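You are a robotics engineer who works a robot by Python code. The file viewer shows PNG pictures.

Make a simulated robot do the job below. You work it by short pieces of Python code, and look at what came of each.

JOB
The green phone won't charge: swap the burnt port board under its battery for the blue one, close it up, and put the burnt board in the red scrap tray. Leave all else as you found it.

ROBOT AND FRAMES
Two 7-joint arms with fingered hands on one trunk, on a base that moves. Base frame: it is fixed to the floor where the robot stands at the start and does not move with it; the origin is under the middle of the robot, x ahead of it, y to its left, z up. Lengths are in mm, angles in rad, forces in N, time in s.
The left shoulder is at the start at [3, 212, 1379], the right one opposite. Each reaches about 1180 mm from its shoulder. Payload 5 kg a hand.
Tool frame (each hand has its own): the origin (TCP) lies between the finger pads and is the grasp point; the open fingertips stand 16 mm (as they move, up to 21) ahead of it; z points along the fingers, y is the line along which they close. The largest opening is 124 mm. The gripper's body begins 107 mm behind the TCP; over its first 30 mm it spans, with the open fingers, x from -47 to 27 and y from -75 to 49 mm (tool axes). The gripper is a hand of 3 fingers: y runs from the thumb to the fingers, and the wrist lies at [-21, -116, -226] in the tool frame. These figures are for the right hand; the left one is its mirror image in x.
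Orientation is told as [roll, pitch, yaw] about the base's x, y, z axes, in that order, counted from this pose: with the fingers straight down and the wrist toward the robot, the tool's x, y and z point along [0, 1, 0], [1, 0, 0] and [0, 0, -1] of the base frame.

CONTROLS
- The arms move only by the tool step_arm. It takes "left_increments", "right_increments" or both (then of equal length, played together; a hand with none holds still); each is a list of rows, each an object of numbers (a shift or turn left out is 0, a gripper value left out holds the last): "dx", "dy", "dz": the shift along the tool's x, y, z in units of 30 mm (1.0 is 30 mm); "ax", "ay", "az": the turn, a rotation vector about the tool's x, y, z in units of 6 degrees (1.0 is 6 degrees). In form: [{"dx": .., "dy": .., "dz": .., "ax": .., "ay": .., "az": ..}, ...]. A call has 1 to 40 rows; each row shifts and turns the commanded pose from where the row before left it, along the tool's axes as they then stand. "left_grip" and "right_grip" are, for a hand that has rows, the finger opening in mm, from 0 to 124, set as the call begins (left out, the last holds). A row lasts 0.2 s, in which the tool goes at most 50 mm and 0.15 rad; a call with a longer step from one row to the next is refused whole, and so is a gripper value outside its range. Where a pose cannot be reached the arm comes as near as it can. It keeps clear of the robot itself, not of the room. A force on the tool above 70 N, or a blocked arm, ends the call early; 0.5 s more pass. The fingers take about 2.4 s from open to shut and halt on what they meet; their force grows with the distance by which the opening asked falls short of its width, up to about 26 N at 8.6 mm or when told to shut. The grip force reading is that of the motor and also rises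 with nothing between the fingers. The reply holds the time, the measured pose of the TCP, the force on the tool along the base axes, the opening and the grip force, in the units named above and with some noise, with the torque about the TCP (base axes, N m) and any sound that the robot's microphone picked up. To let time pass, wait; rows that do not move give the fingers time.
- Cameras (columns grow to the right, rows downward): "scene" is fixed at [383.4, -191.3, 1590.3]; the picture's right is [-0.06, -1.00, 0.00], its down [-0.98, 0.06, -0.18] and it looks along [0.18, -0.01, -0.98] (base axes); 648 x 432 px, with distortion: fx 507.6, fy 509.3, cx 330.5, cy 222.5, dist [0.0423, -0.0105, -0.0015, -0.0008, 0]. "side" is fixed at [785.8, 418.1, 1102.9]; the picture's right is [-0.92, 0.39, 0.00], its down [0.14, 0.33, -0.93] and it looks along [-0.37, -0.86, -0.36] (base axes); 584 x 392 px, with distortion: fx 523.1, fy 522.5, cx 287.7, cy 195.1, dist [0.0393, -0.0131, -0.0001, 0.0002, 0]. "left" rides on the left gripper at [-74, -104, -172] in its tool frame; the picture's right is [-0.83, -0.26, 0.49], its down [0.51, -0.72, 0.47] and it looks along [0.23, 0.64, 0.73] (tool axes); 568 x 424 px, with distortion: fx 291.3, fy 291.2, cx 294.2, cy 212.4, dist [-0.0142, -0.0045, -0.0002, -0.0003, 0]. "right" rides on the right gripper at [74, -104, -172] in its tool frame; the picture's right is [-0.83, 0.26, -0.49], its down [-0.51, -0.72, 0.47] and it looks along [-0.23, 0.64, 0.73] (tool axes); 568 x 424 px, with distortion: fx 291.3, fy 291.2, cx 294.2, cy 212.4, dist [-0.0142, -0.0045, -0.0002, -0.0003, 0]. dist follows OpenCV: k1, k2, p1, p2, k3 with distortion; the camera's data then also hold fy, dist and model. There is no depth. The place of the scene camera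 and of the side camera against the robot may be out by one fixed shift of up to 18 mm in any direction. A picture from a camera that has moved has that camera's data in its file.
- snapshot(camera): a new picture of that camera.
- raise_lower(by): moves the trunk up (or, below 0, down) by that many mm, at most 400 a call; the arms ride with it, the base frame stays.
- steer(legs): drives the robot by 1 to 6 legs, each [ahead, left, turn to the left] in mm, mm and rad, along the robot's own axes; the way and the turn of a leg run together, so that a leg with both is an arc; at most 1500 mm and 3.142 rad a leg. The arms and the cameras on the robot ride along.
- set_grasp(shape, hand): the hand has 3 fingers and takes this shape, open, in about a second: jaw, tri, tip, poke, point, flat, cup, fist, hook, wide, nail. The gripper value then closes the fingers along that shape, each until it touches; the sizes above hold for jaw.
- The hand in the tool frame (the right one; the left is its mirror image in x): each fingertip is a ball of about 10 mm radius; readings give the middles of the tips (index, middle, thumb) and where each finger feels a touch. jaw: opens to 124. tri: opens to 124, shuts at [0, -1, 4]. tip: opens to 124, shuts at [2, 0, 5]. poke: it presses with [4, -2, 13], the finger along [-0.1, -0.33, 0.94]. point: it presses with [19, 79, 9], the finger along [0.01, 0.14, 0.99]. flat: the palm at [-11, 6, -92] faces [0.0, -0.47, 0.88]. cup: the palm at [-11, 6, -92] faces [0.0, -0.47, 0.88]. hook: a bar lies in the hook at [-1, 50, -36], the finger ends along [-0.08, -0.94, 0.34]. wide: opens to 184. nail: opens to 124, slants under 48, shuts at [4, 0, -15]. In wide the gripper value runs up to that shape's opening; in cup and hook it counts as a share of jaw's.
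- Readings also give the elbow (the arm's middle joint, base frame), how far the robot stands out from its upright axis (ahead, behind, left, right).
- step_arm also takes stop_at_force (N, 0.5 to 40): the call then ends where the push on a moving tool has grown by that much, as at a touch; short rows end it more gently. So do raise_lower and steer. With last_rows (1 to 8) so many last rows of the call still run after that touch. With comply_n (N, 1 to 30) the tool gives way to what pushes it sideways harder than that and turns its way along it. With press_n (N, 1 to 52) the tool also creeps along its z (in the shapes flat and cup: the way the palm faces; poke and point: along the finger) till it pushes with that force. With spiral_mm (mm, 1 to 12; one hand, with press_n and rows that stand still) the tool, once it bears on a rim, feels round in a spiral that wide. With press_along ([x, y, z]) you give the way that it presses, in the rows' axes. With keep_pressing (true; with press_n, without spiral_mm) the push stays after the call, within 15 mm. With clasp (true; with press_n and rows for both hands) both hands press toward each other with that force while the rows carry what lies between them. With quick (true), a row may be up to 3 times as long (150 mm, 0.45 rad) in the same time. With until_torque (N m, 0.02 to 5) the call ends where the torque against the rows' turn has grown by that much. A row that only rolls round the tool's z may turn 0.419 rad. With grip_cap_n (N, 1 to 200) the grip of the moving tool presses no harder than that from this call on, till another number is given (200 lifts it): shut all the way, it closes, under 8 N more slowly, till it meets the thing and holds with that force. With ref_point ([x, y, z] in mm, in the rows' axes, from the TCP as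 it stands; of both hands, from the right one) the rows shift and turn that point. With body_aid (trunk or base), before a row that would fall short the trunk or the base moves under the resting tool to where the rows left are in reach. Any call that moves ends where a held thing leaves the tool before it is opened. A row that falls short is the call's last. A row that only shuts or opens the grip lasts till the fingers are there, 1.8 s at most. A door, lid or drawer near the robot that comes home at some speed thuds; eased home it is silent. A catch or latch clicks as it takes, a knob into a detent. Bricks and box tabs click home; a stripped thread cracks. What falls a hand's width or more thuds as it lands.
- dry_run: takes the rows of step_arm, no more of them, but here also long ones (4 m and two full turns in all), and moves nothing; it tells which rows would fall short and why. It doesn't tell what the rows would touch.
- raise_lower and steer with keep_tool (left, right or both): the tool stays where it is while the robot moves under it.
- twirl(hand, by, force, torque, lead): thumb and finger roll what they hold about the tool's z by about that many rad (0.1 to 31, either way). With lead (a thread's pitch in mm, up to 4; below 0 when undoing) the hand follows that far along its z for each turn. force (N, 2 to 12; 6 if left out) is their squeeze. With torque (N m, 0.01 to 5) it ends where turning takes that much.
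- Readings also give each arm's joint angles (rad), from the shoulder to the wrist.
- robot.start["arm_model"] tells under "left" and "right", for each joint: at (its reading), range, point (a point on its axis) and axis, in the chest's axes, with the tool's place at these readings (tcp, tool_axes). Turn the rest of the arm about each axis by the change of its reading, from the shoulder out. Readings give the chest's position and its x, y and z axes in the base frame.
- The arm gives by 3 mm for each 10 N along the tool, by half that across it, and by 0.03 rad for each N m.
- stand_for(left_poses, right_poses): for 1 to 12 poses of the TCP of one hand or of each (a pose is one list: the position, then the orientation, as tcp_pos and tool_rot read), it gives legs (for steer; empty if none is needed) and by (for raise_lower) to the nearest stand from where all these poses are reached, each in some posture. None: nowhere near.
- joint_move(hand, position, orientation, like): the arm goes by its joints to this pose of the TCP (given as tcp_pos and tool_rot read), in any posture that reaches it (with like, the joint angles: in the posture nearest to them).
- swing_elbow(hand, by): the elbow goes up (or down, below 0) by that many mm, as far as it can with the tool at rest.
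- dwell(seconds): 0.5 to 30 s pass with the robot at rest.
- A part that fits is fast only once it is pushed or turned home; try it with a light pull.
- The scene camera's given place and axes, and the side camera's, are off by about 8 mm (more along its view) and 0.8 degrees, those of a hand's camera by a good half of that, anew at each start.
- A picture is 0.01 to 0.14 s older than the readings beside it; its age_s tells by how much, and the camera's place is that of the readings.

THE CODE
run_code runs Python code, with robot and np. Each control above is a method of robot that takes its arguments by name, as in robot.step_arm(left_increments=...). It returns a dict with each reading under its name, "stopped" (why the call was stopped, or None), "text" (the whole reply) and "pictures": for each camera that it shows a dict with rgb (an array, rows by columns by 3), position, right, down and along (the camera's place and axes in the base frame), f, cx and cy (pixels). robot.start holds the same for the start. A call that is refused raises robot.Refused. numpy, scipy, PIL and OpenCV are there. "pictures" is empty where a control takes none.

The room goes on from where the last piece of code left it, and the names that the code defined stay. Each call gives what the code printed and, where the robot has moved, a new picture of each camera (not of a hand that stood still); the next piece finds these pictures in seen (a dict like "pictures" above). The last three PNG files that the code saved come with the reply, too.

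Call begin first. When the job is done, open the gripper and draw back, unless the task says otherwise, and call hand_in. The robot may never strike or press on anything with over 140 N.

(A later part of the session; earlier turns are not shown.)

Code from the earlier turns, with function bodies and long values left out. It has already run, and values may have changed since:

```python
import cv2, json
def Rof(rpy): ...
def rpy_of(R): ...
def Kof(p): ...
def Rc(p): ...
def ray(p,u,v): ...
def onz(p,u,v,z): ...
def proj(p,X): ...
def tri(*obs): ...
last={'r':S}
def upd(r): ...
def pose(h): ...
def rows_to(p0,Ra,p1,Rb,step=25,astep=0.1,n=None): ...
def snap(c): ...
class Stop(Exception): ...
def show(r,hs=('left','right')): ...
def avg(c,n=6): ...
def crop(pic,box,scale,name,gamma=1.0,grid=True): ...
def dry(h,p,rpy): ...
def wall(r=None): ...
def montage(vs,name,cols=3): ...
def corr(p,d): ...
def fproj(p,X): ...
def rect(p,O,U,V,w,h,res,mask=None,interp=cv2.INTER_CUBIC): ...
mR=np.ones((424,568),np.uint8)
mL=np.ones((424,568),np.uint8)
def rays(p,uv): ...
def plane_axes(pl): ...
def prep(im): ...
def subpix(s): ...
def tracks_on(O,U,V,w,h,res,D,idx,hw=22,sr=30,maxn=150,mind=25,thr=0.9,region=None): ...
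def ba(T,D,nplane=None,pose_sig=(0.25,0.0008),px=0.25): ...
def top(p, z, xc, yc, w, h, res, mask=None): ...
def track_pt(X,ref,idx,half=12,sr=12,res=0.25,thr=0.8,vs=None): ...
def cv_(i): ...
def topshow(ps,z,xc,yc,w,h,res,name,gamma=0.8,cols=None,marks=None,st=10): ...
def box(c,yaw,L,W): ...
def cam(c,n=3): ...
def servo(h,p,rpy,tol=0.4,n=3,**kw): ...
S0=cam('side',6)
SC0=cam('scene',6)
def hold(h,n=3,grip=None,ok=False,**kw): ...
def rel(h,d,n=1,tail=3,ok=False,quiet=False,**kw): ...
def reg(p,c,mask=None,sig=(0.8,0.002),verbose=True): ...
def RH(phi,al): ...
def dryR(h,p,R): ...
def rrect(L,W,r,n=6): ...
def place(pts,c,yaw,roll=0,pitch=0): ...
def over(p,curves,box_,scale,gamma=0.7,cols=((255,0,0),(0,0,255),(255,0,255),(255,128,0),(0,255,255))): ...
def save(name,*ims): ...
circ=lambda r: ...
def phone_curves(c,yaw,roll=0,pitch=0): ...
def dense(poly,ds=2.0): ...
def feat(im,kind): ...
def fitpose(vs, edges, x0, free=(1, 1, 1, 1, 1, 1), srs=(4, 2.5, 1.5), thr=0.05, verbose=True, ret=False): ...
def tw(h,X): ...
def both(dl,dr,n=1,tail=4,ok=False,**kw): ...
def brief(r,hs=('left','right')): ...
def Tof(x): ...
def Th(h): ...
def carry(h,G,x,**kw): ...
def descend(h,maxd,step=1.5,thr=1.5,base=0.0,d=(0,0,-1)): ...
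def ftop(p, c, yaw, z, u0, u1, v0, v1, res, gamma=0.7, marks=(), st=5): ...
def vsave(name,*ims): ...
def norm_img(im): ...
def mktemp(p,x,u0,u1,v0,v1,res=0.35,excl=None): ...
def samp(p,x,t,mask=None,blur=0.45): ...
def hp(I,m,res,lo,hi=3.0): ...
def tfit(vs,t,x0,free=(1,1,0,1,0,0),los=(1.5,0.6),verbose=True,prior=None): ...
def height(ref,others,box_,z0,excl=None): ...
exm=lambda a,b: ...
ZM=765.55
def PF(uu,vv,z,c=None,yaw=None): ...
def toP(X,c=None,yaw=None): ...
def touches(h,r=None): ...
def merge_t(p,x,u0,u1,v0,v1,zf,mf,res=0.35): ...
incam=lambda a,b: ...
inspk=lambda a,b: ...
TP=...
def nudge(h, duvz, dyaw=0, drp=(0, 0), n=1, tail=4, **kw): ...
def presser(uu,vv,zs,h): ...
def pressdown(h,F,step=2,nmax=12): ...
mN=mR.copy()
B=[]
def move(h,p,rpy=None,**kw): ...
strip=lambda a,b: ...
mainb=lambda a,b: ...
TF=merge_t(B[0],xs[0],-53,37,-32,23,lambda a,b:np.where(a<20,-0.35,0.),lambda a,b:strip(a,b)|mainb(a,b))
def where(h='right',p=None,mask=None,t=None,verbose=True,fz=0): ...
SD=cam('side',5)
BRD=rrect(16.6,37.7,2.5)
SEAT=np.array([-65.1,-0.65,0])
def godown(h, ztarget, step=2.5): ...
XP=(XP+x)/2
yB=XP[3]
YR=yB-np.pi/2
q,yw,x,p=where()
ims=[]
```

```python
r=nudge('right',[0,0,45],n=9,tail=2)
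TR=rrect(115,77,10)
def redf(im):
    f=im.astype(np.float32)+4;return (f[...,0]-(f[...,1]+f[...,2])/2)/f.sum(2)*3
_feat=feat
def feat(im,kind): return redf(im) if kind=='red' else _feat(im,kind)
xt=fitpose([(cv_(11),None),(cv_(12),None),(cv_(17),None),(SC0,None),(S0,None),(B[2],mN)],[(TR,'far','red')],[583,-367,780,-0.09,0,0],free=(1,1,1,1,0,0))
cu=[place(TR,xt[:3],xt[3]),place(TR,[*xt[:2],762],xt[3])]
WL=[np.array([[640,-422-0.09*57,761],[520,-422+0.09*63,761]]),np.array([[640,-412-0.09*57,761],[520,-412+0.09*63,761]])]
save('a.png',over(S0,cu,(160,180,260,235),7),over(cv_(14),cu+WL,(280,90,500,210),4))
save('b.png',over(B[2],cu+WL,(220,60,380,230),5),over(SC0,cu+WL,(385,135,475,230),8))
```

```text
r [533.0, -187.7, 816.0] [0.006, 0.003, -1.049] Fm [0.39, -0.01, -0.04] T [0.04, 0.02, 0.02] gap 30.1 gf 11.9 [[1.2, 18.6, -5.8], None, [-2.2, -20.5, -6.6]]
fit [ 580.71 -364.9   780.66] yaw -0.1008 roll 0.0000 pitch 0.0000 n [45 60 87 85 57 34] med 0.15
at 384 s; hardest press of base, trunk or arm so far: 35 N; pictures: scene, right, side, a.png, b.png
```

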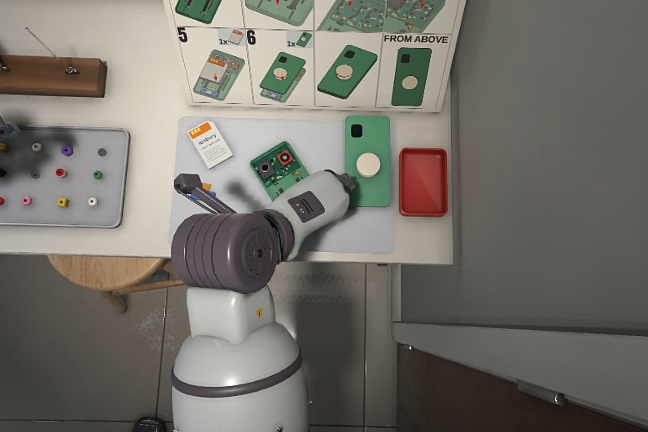

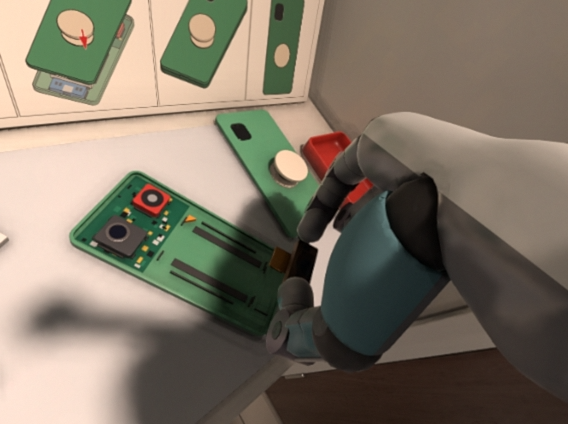

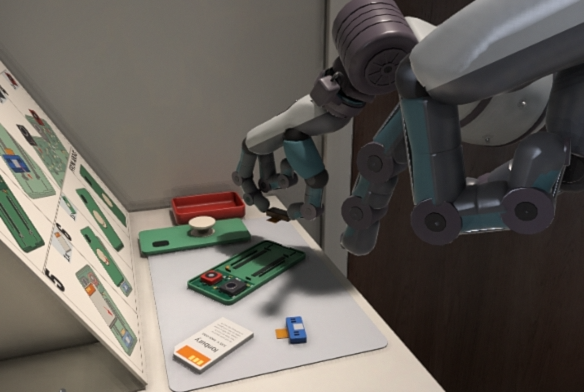

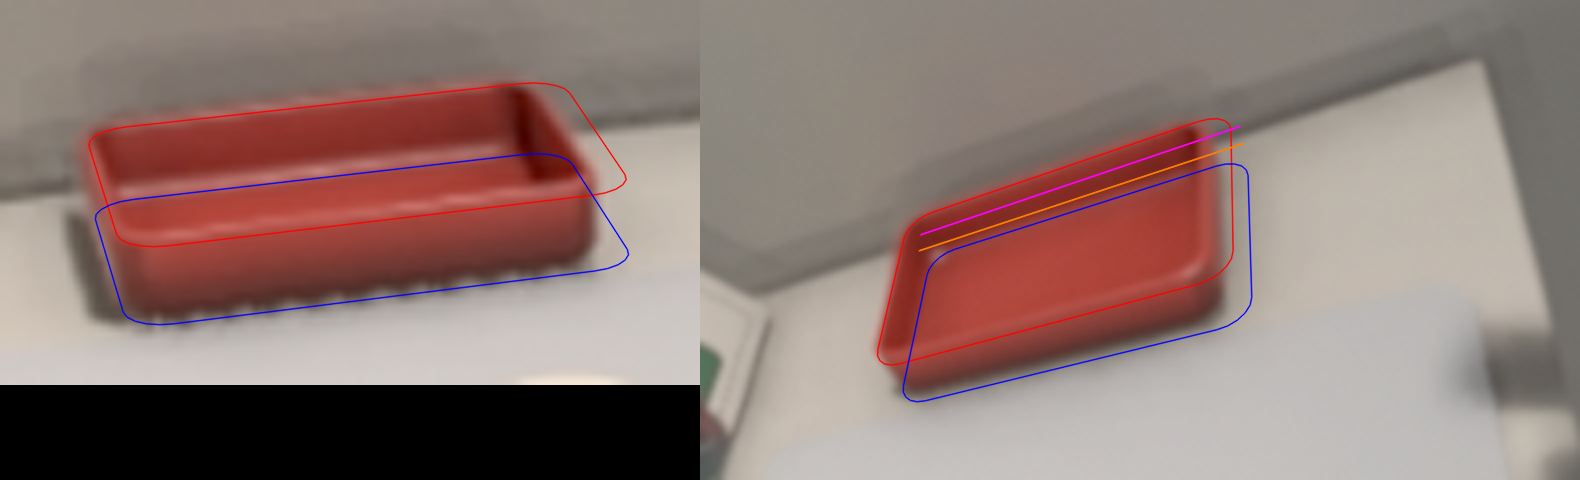

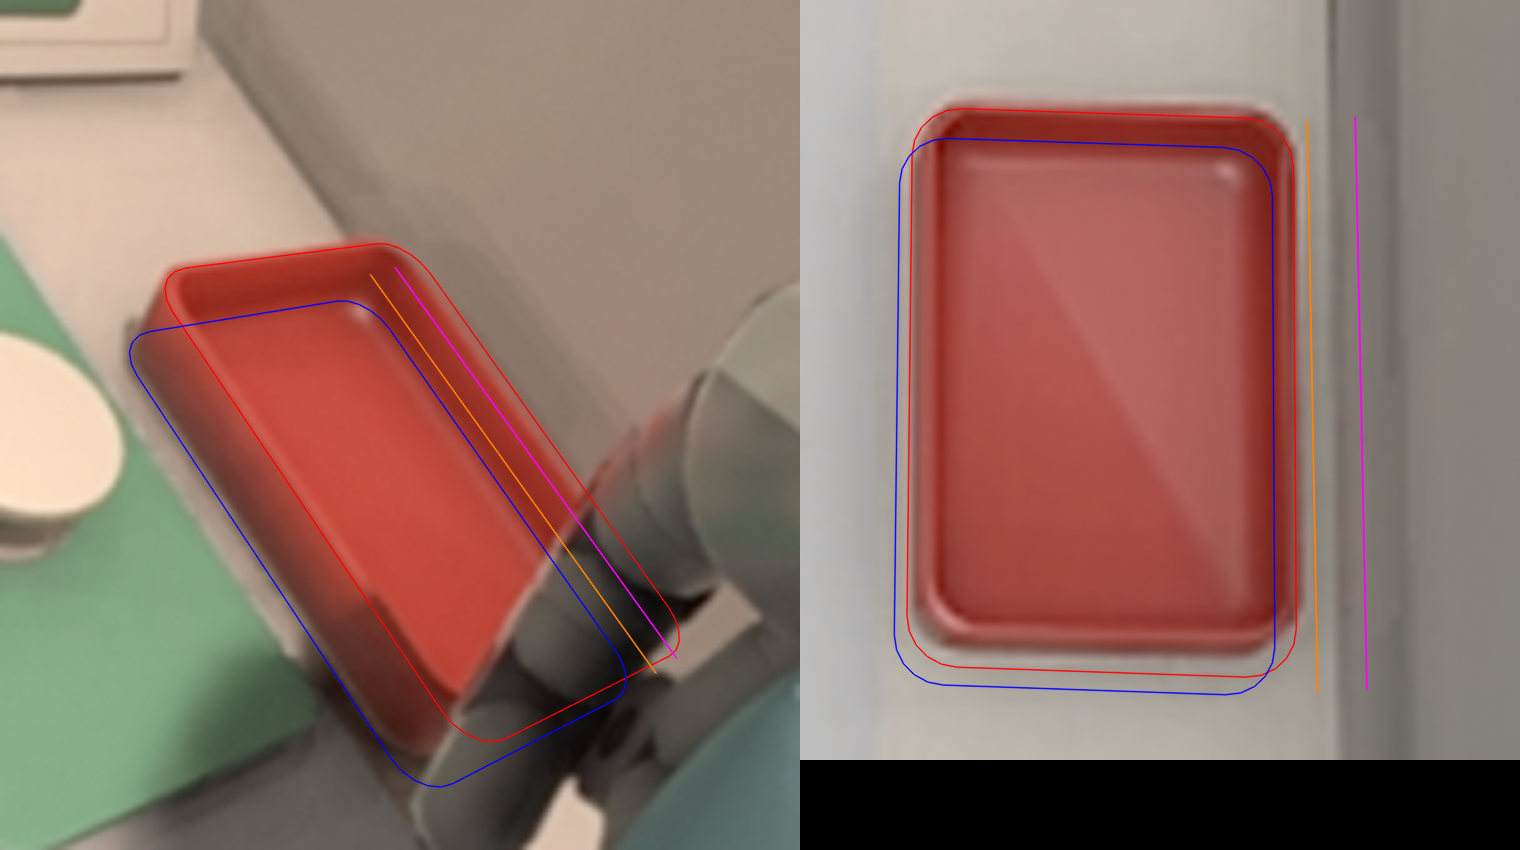

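```python
RT=RH(-0.55+np.pi/2,0.35)
print(dryR('right',[582,-363,780],RT))
r=move('right',[560,-270,822],RH(-0.75+np.pi/2,0.3),step=10,astep=0.05,tail=1,stop_at_force=5);print(wall())
r=move('right',[582,-345,818],RT,step=8,astep=0.04,tail=2,stop_at_force=4);print(wall())
```

```text
every row is in reach
right fingertips at the last pose, as now bent (base frame): [[608.0, -368.0, 792.0], [586.0, -351.0, 851.0], [563.0, -341.0, 794.0]]
t 389.2 stopped: None
  right pos [559.9, -271.8, 822.4] rot [-0.3, -0.001, -0.754] F [-0.1, -0.4, 0.3] T [0.01, 0.0, -0.03] gap 29.5 gf 12.1 elb [73.8, -171.0, 972.5]
  * right_touch [[-1.2, 18.7, -6.3], None, [-1.8, -20.3, -5.2]]
100.642
t 393.5 stopped: None
  right pos [581.3, -346.0, 817.1] rot [-0.354, 0.0, -0.547] F [-0.6, 0.1, 0.4] T [0.03, 0.0, -0.03] gap 29.5 gf 12.0 elb [71.1, -219.2, 998.5]
  * left_mean force [0.15, 0.07, 0.14]
  * right_mean force [0.18, -0.01, 0.16]
  * right_touch [[-0.8, 18.0, -5.6], None, [-1.4, -19.7, -4.2]]
52.19900000000001
at 394 s; hardest press of base, trunk or arm so far: 35 N; pictures: scene, right, side
```

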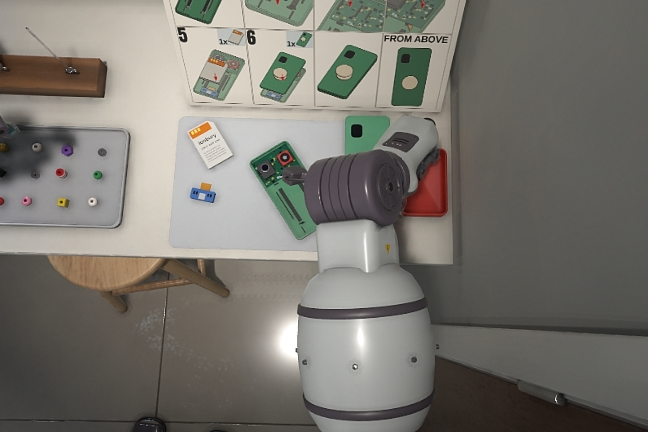

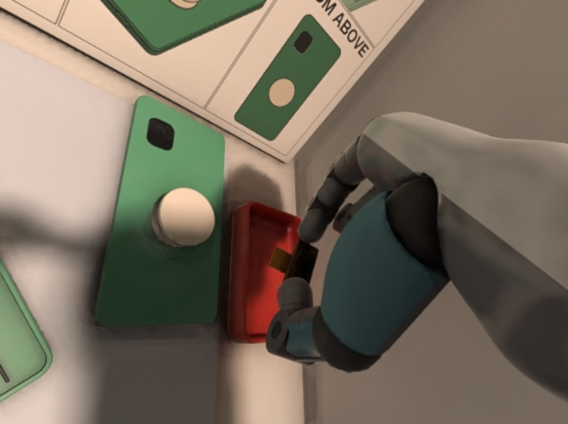

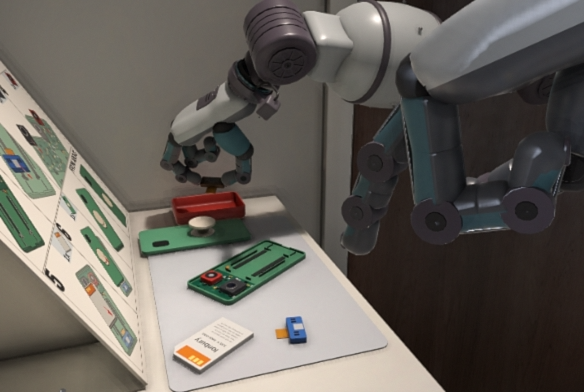

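```python
r=upd(robot.swing_elbow(hand='right',by=-25));show(r,('right',));print(wall())
r=move('right',[584,-362,800],RT,step=4,tail=3,stop_at_force=3);print(wall())
r=move('right',[584,-362,786],RT,step=3,tail=3,stop_at_force=3);print(wall())
crop(avg('side',3),(150,160,270,235),9,'a.png',0.6)
```

```text
t 394.6 stopped: None
  right pos [581.5, -346.2, 816.8] rot [-0.354, 0.0, -0.547] F [0.9, 0.4, 0.3] T [0.02, 0.03, -0.03] gap 29.5 gf 12.2 elb [77.3, -171.1, 971.9]
  * right_touch [[-1.3, 18.3, -5.4], None, [-1.9, -20.2, -4.5]]
100.85699999999997
t 396.6 stopped: None
  right pos [584.2, -361.6, 801.9] rot [-0.345, 0.004, -0.549] F [-0.3, -0.3, 0.1] T [0.02, 0.02, -0.05] gap 29.5 gf 12.1 elb [78.2, -174.2, 974.6]
  * left_mean force [-0.32, -0.17, 0.4]
  * right_mean force [-0.05, 0.1, -0.23]
  * right_touch [[-1.7, 17.1, -5.4], None, [-2.1, -20.2, -5.1]]
97.83800000000002
t 398.6 stopped: None
  right pos [583.4, -362.1, 786.0] rot [-0.355, 0.0, -0.558] F [-0.4, -0.2, 0.7] T [-0.02, -0.01, -0.02] gap 29.5 gf 12.1 elb [78.1, -173.4, 974.6]
  * left_mean force [-0.04, -0.3, -0.32]
  * right_mean force [0.16, 0.2, 0.0]
  * right_touch [[-1.0, 17.2, -6.0], None, [-1.9, -20.3, -4.7]]
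98.62900000000002
at 399 s; hardest press of base, trunk or arm so far: 35 N; pictures: scene, right, side, a.png
```

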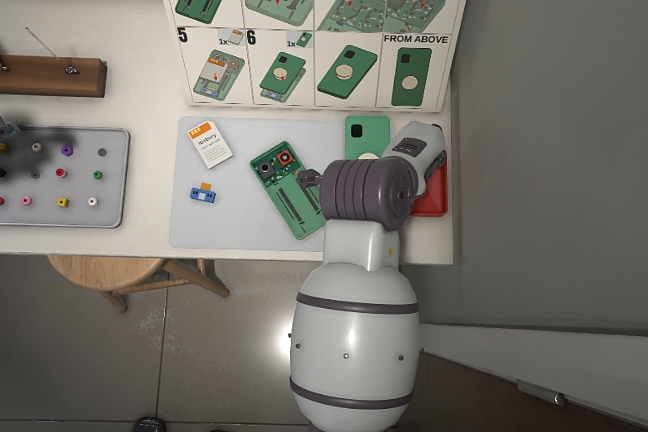

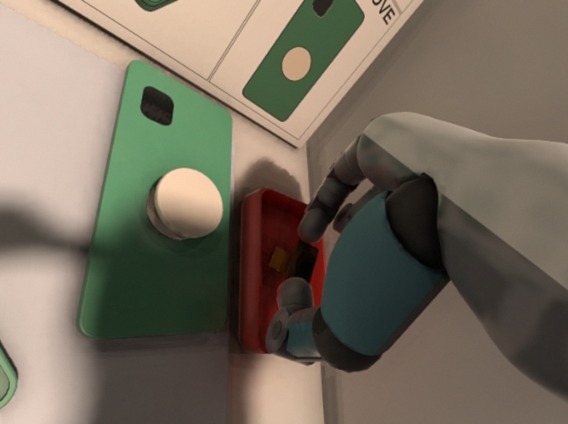

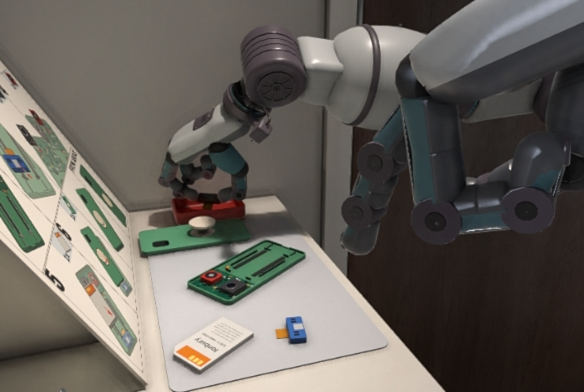

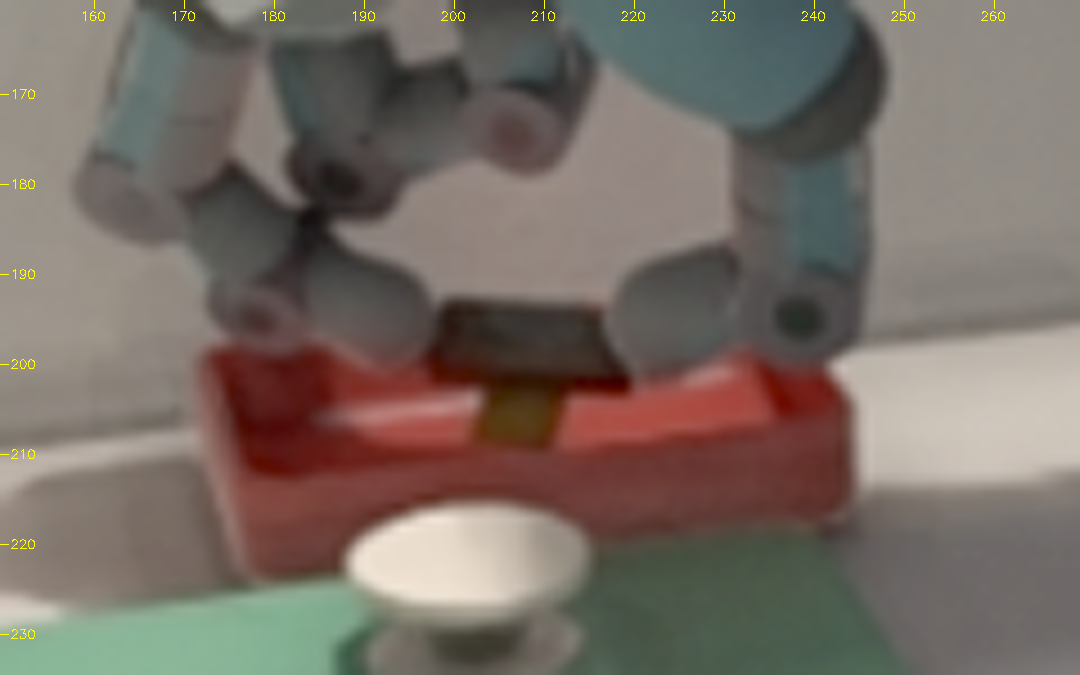

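```python
for k in range(4):
    r=nudge('right',[0,0,-1.5])
    if r['right_mean force'][2]>0.6: break
r=hold('right',6,grip=41,ok=True)
r=move('right',[584,-358,825],RT,step=6,tail=1)
r=move('right',[545,-270,825],RH(-0.8+np.pi/2,0.1),step=10,astep=0.05,tail=3);print(wall())
crop(avg('scene',3),(380,135,470,230),8,'a.png',0.7)
```

```text
r [582.2, -361.2, 784.8] [-0.355, 0.0, -0.556] Fm [0.01, 0.13, 0.35] T [0.0, -0.01, 0.01] gap 29.5 gf 12.6 [[-1.4, 17.8, -5.7], None, [-2.3, -20.0, -5.6]]
  r [584.0, -362.1, 781.5] [-0.355, 0.0, -0.556] Fm [-0.09, 0.1, -0.14] T [0.01, 0.01, 0.02] gap 29.5 gf 11.9 [[-1.4, 17.5, -6.1], None, [-1.5, -19.9, -5.0]]
  r [583.8, -362.2, 782.0] [-0.355, 0.0, -0.556] Fm [-0.19, 0.01, 0.22] T [-0.01, 0.02, 0.04] gap 29.5 gf 12.1 [[-0.9, 18.0, -5.9], None, [-1.6, -20.6, -4.8]]
  r [582.9, -362.4, 780.2] [-0.355, 0.0, -0.556] Fm [0.12, 0.02, -0.06] T [-0.01, 0.03, 0.01] gap 29.5 gf 12.2 [[-1.5, 18.0, -6.2], None, [-1.7, -20.6, -4.8]]
t 405.2 stopped: None
  right pos [582.9, -362.4, 780.2] rot [-0.355, 0.0, -0.556] F [-0.8, -0.7, 0.8] T [0.0, 0.04, -0.01] gap 39.9 gf 0.1 elb [82.1, -170.8, 973.7]
  * left_mean force [-0.07, 0.04, 0.17]
  * right_mean force [0.19, -0.01, -0.03]
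  tips [[4.4, 29.5, -13.8], [-12.9, -3.7, -56.6], [2.5, -32.2, -16.1]]
t 407.7 stopped: None
  right pos [583.6, -359.1, 827.5] rot [-0.346, 0.001, -0.554] F [0.4, 0.5, -0.6] T [-0.01, 0.03, 0.04] gap 39.9 gf 0.2 elb [82.5, -179.7, 978.1]
t 411.7 stopped: None
  right pos [546.3, -270.9, 824.7] rot [-0.098, -0.002, -0.803] F [0.4, 0.4, -0.8] T [0.02, 0.0, -0.02] gap 39.9 gf 0.1 elb [44.8, -107.6, 938.8]
  * left_mean force [0.31, -0.06, 0.1]
  * right_mean force [-0.45, 0.13, 0.0]
161.432
at 412 s; hardest press of base, trunk or arm so far: 35 N; pictures: scene, right, side, a.png
```

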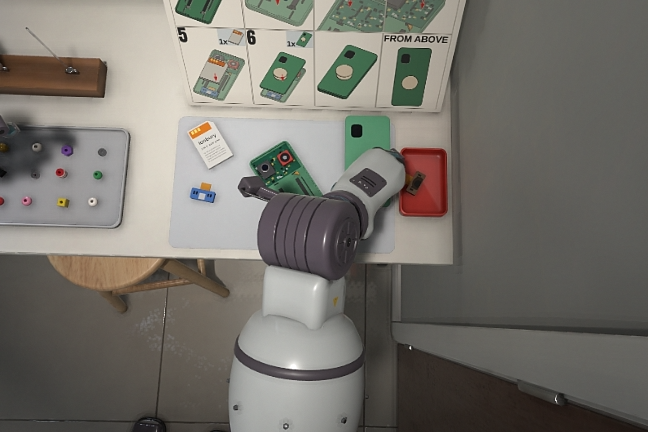

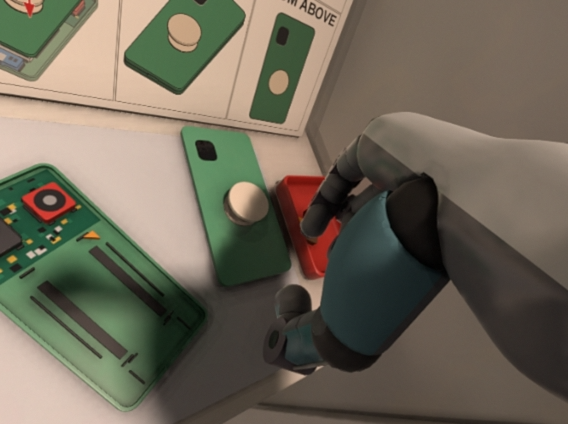

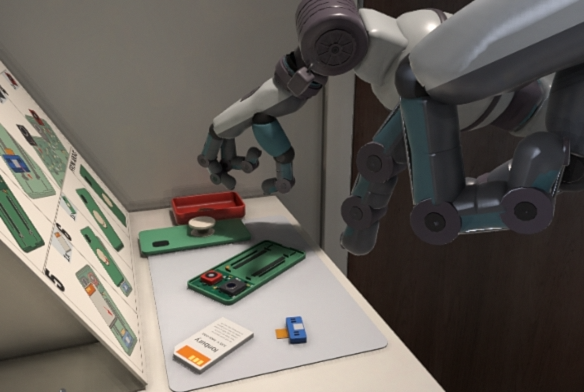

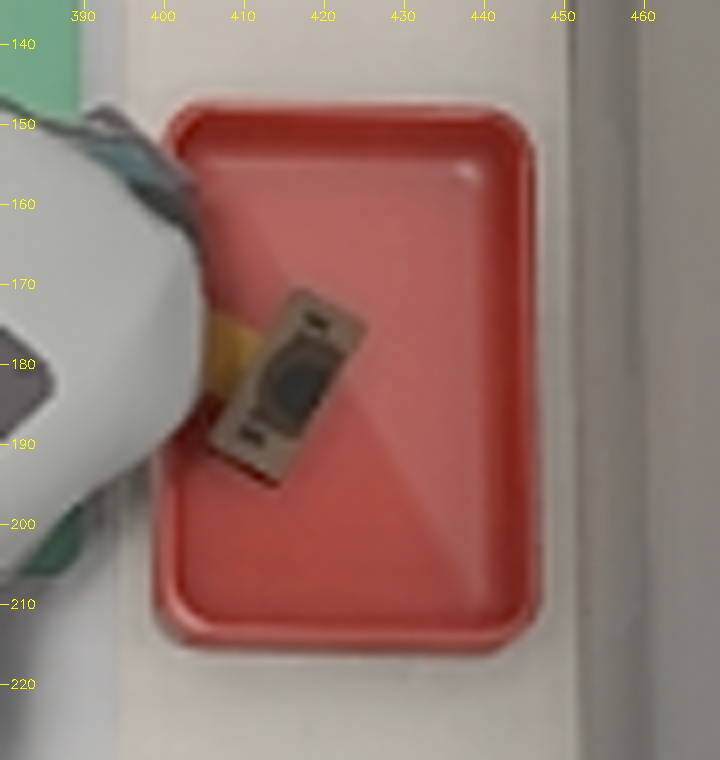

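```python
E0=reg(cam('right',5),'right');xe=tfit([(E0,mN)],TF,XP)
vsave('a.png',ftop(E0,xe,xe[3],765.6,-82,-30,-30,30,0.06,marks=[BRD+SEAT],gamma=0.55))
r=move('right',[560,-120,815],[0,0,-0.8],step=12,astep=0.05,tail=3,quiet=True);BL1=reg(cam('right',4),'right')
r=move('right',[560,-70,800],[0,0,-1.2],step=12,astep=0.05,tail=3,quiet=True);BL2=reg(cam('right',4),'right');print(wall())
cb=np.array([585.2,-13]);yb=-0.19
vsave('b.png',np.hstack([ftop(p,cb,yb,769.3,-16,26,-25,25,0.07,marks=[BRD]) for p in (BL1,BL2,cv_(2))]))
print(dryR('right',[585,-13,762],Rof([0,0,yb-np.pi/2])))
```

```text
reg n 5 med px 0.05 shift near TCP [-0.08 -0.07  0.48] rot mrad [-0.52 -0.81 -1.08]
tfit [ 587.4  -155.    765.55] yaw 0.5102 roll 0.0000 pitch 0.0000 ncc [0.96]
reg n 21 med px 0.02 shift near TCP [ 0.66 -0.21  0.55] rot mrad [-1.24 -1.11  0.59]
reg n 6 med px 0.02 shift near TCP [ 0.09 -0.38 -0.51] rot mrad [-0.42  0.64  1.02]
207.356
every row is in reach
right fingertips at the last pose, as now bent (base frame): [[584.0, -44.0, 776.0], [574.0, -7.0, 819.0], [595.0, 17.0, 778.0]]
at 420 s; hardest press of base, trunk or arm so far: 35 N; pictures: scene, right, side, a.png, b.png
```

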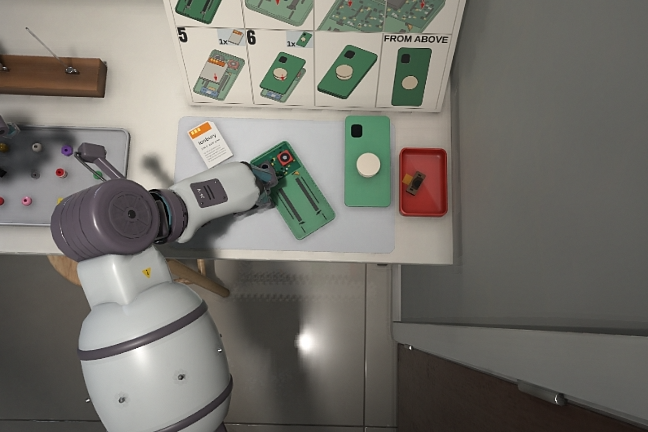

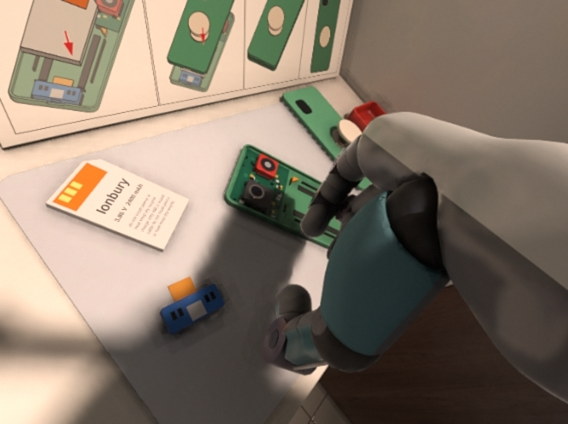

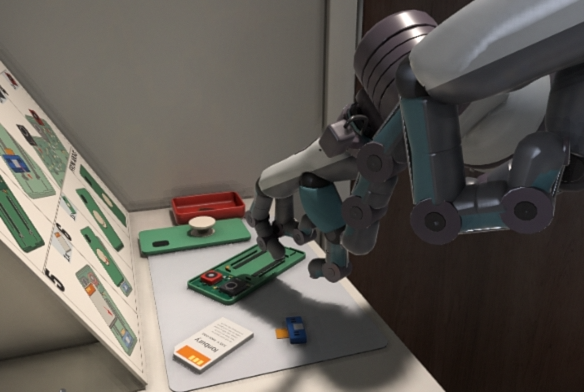

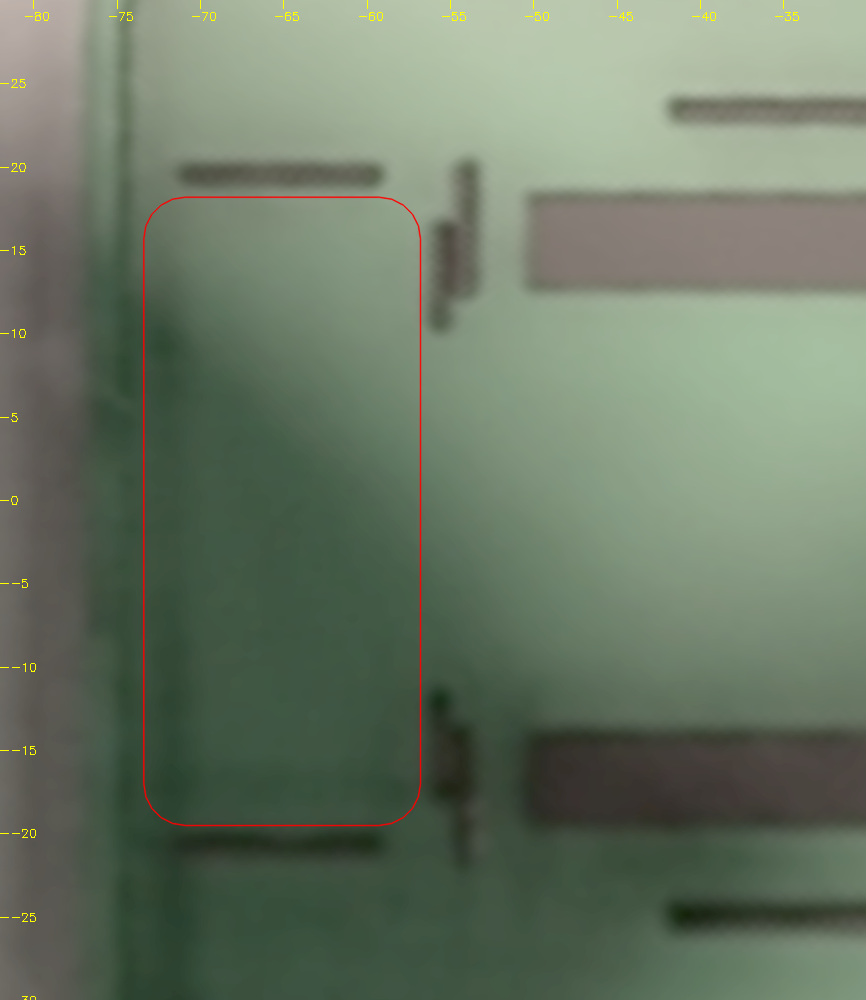

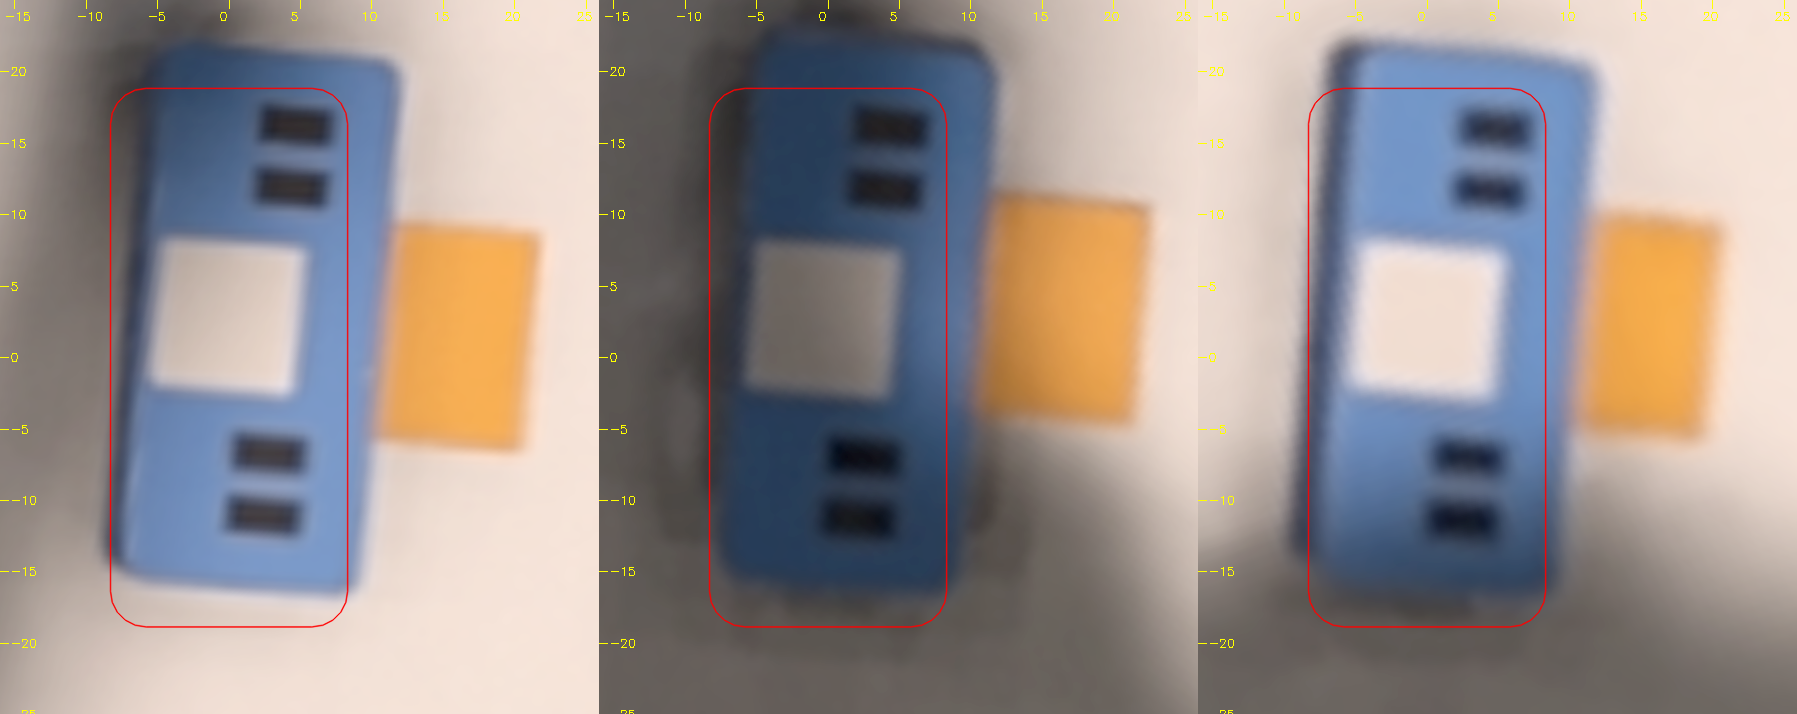

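```python
xbl=np.array([588.2,-10.9,769.3,-0.28,0,0])
TBL=mktemp(BL1,xbl,-7.2,7.2,-17,17,res=0.2)
xbl=tfit([(BL1,None),(BL2,None),(cv_(2),None),(cv_(4),None),(cv_(17),None),(cv_(19),None)],TBL,xbl,free=(1,1,1,1,0,0),los=(1.0,0.5))
save('a.png',ftop(BL1,xbl,xbl[3],xbl[2],-12,24,-22,22,0.06,marks=[BRD]),ftop(BL1,xbl,xbl[3],763.0,-12,24,-22,22,0.06,marks=[BRD]),ftop(BL2,xbl,xbl[3],763.0,-12,24,-22,22,0.06,marks=[BRD]))
r=move('left',[520,400,980],[0,0,-0.7],step=15,astep=0.05,tail=1,quiet=True)
AL=-0.48;RBp=RH(xbl[3],AL)
tp=PF(3.4,-1.1,790,xbl,xbl[3]);print(dryR('right',tp-[0,0,28],RBp))
r=move('right',tp+[0,0,15],RBp,step=8,astep=0.05,tail=1,grip=42,stop_at_force=5)
r=move('right',PF(3.4,-1.1,774,xbl,xbl[3]),RBp,step=5,tail=3)
```

```text
tfit [587.99 -10.91 769.79] yaw -0.2802 roll 0.0000 pitch 0.0000 ncc [1.   0.96 0.94 0.96 0.96 0.86]
every row is in reach
right fingertips at the last pose, as now bent (base frame): [[580.0, -42.0, 776.0], [556.0, 1.0, 807.0], [596.0, 18.0, 777.0]]
t 430.0 stopped: None
  right pos [593.0, -11.7, 807.1] rot [0.481, -0.002, -1.855] F [0.0, 0.0, 0.1] T [-0.01, 0.04, -0.03] gap 41.2 gf 0.1 elb [83.7, 29.9, 919.9]
t 432.0 stopped: None
  right pos [591.4, -12.0, 771.6] rot [0.476, 0.006, -1.855] F [0.1, 0.3, 0.4] T [-0.02, 0.02, 0.01] gap 41.2 gf 0.1 elb [76.9, 32.8, 920.7]
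  * left_mean force [-0.13, -0.13, 0.08]
  * right_mean force [-0.16, 0.03, -0.07]
at 432 s; hardest press of base, trunk or arm so far: 35 N; pictures: scene, right, left, side, a.png
```

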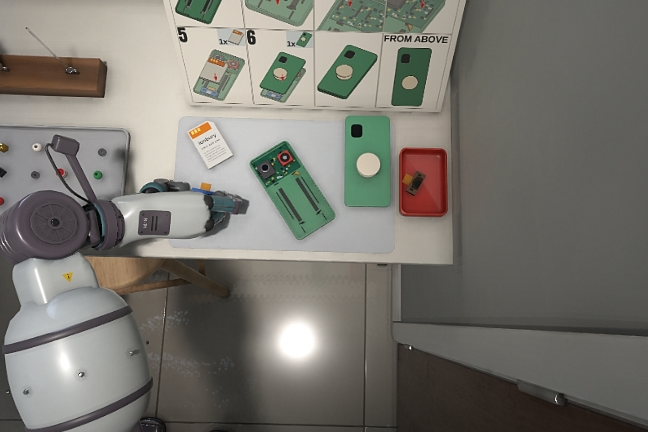

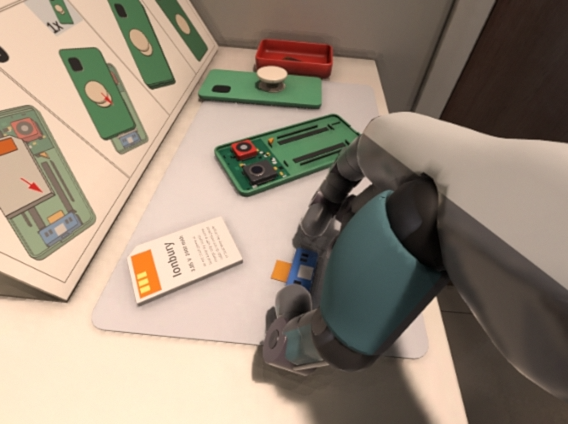

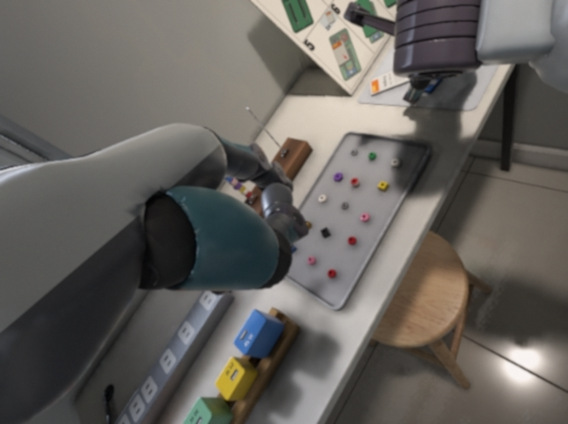

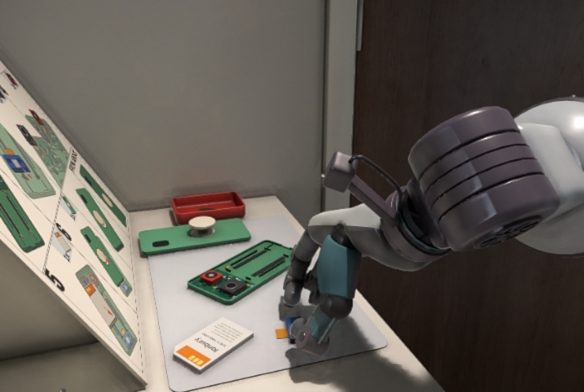

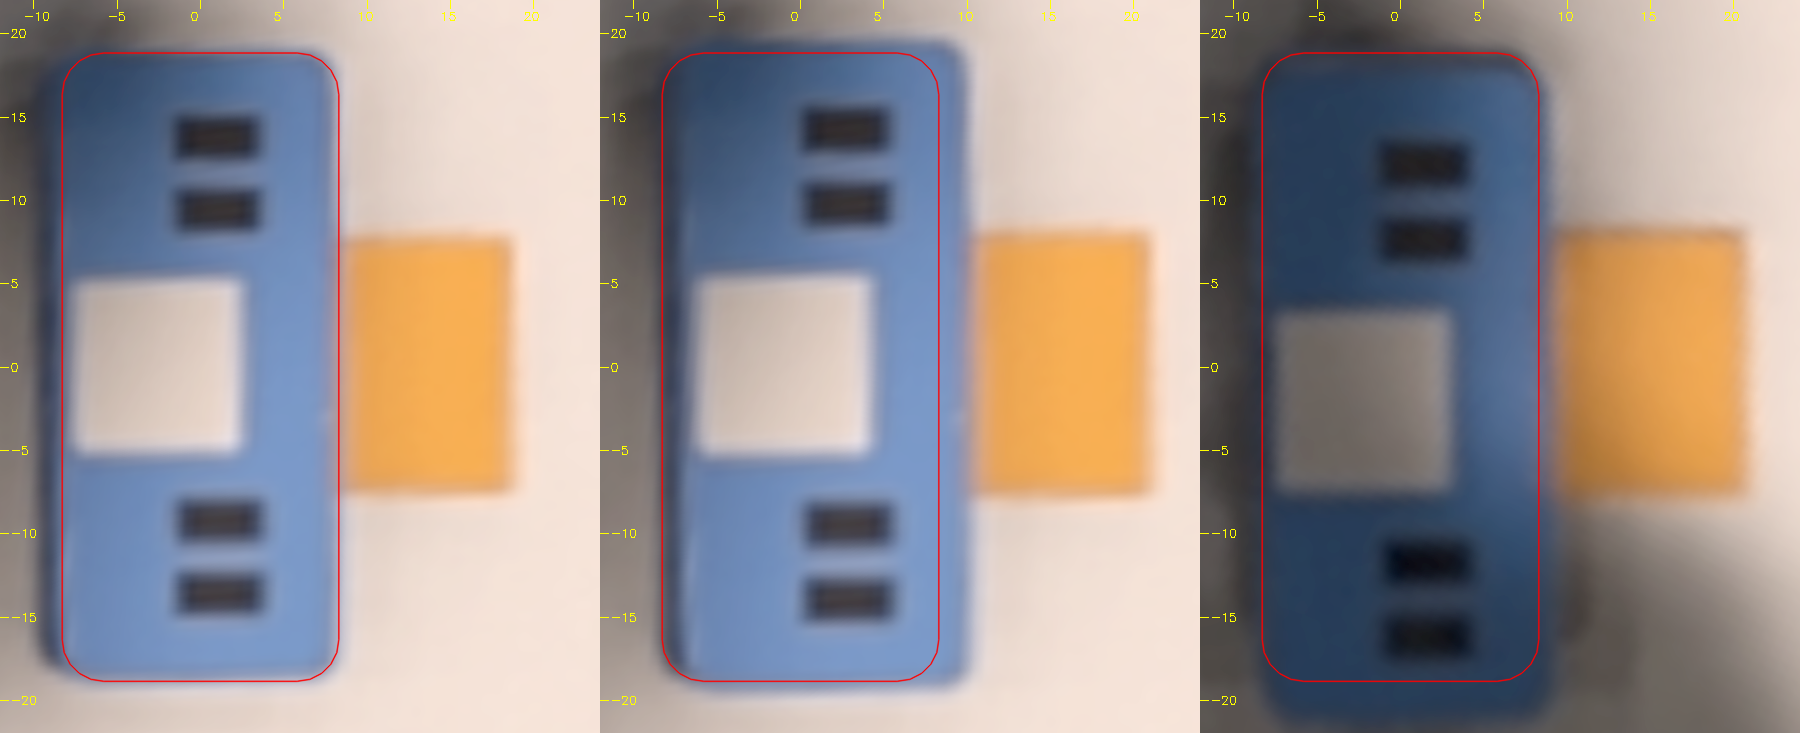

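```python
def mask_fingers(p,h='right',rad=12.5):
    m=mR.copy() if h=='right' else mL.copy()
    m[190:260,285:330]=np.maximum(m[190:260,285:330],0)
    r=last['r'];t=np.array(r[h+'_fingertips']);s=1 if h=='right' else -1
    for a,b in ((t[0],t[0]+[3*s,24,-8]),(t[2],t[2]+[4*s,-24,-3]),(t[2]+[4*s,-24,-3],t[2]+[10*s,-26,-40])):
        for k in np.linspace(0,1,6):
            X=tw(h,a+(b-a)*k);uv=fproj(p,X[None])[0];rr=p['f']*rad/np.linalg.norm(X-p['position'])*1.06
            cv2.circle(m,(int(uv[0]),int(uv[1])),int(rr),0,-1)
    return m
def wblue(z=769.6):
    p=cam('right',3);m=mask_fingers(p);x=tfit([(p,m)],TBL,[*xbl[:2],z,xbl[3],0,0],los=(1.0,0.5))
    q=toP(pose('right')[0],x,x[3])[0];print('  TCP in board frame',q);return q,p,x
XPs=XP.copy();XP=np.array([*xbl[:2],ZM,xbl[3],0,0])   # nudges now run along the blue board's axes
q,p,x=wblue()
r=nudge('right',[3.4-q[0],-1.1-q[1],-5],n=2)
q,p,x=wblue()
zs=[];c=0
for k in range(9):
    r=nudge('right',[0,0,-1.3]);c-=1.3;zs.append(r['right_tcp_pos'][2]-c)
    if r['right_mean force'][2]>0.8: break
print('z est',np.mean(zs)+c,[None if a is None else toP(tw('right',a),xbl,xbl[3])[0] for a in r.get('right_touch',[])])
q,p,x=wblue()
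crop(p,(240,200,350,320),8,'a.png',0.6)
```

```text
tfit [587.33 -10.15 769.6 ] yaw -0.2883 roll 0.0000 pitch 0.0000 ncc [0.87]
  TCP in board frame [  4.42  -0.62 771.6 ]
  r [590.9, -13.1, 767.4] [0.476, 0.006, -1.855] Fm [-0.11, -0.01, -0.03] T [0.0, 0.05, 0.0] gap 41.2 gf 0.1 None
tfit [587.68 -10.17 769.6 ] yaw -0.2929 roll 0.0000 pitch 0.0000 ncc [0.89]
  TCP in board frame [  3.92  -1.87 767.4 ]
  r [589.8, -13.6, 765.9] [0.476, 0.006, -1.855] Fm [0.19, -0.02, -0.01] T [0.03, -0.02, -0.04] gap 41.2 gf 0.0 None
  r [591.3, -13.0, 764.3] [0.476, 0.006, -1.855] Fm [0.42, -0.37, -0.34] T [-0.01, 0.0, 0.0] gap 41.2 gf 0.0 None
  r [589.8, -12.0, 763.7] [0.476, 0.006, -1.855] Fm [0.0, -0.01, 0.04] T [0.03, 0.0, 0.0] gap 41.2 gf 0.2 None
  r [589.7, -13.0, 762.2] [0.476, 0.006, -1.855] Fm [-0.02, 0.16, 0.05] T [0.0, 0.0, 0.01] gap 41.2 gf 0.0 None
  r [590.1, -13.7, 761.7] [0.476, 0.006, -1.855] Fm [0.27, -0.1, -0.06] T [-0.01, -0.03, -0.01] gap 41.2 gf 0.0 None
  r [590.5, -13.0, 759.1] [0.476, 0.006, -1.855] Fm [0.04, 0.36, -0.19] T [0.02, 0.01, 0.04] gap 41.2 gf 0.0 None
  r [590.1, -12.3, 760.1] [0.476, 0.006, -1.855] Fm [0.06, 0.13, 0.06] T [0.01, 0.01, -0.03] gap 42.5 gf 0.0 None
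  r [589.9, -12.4, 759.7] [0.476, 0.004, -1.855] Fm [0.34, -0.43, 3.52] T [-0.07, 0.07, -0.03] gap 41.4 gf 0.1 [[-3.1, 24.4, -6.0], None, [-1.6, -25.9, -5.9]]
z est 757.5375 [array([ -3.35, -25.3 , 763.51]), None, array([ -1.77,  24.99, 764.31])]
tfit [587.16 -10.1  769.6 ] yaw -0.2868 roll 0.0000 pitch 0.0000 ncc [0.89]
  TCP in board frame [  3.28  -1.44 759.7 ]
at 442 s; hardest press of base, trunk or arm so far: 35 N; pictures: scene, right, side, a.png
```

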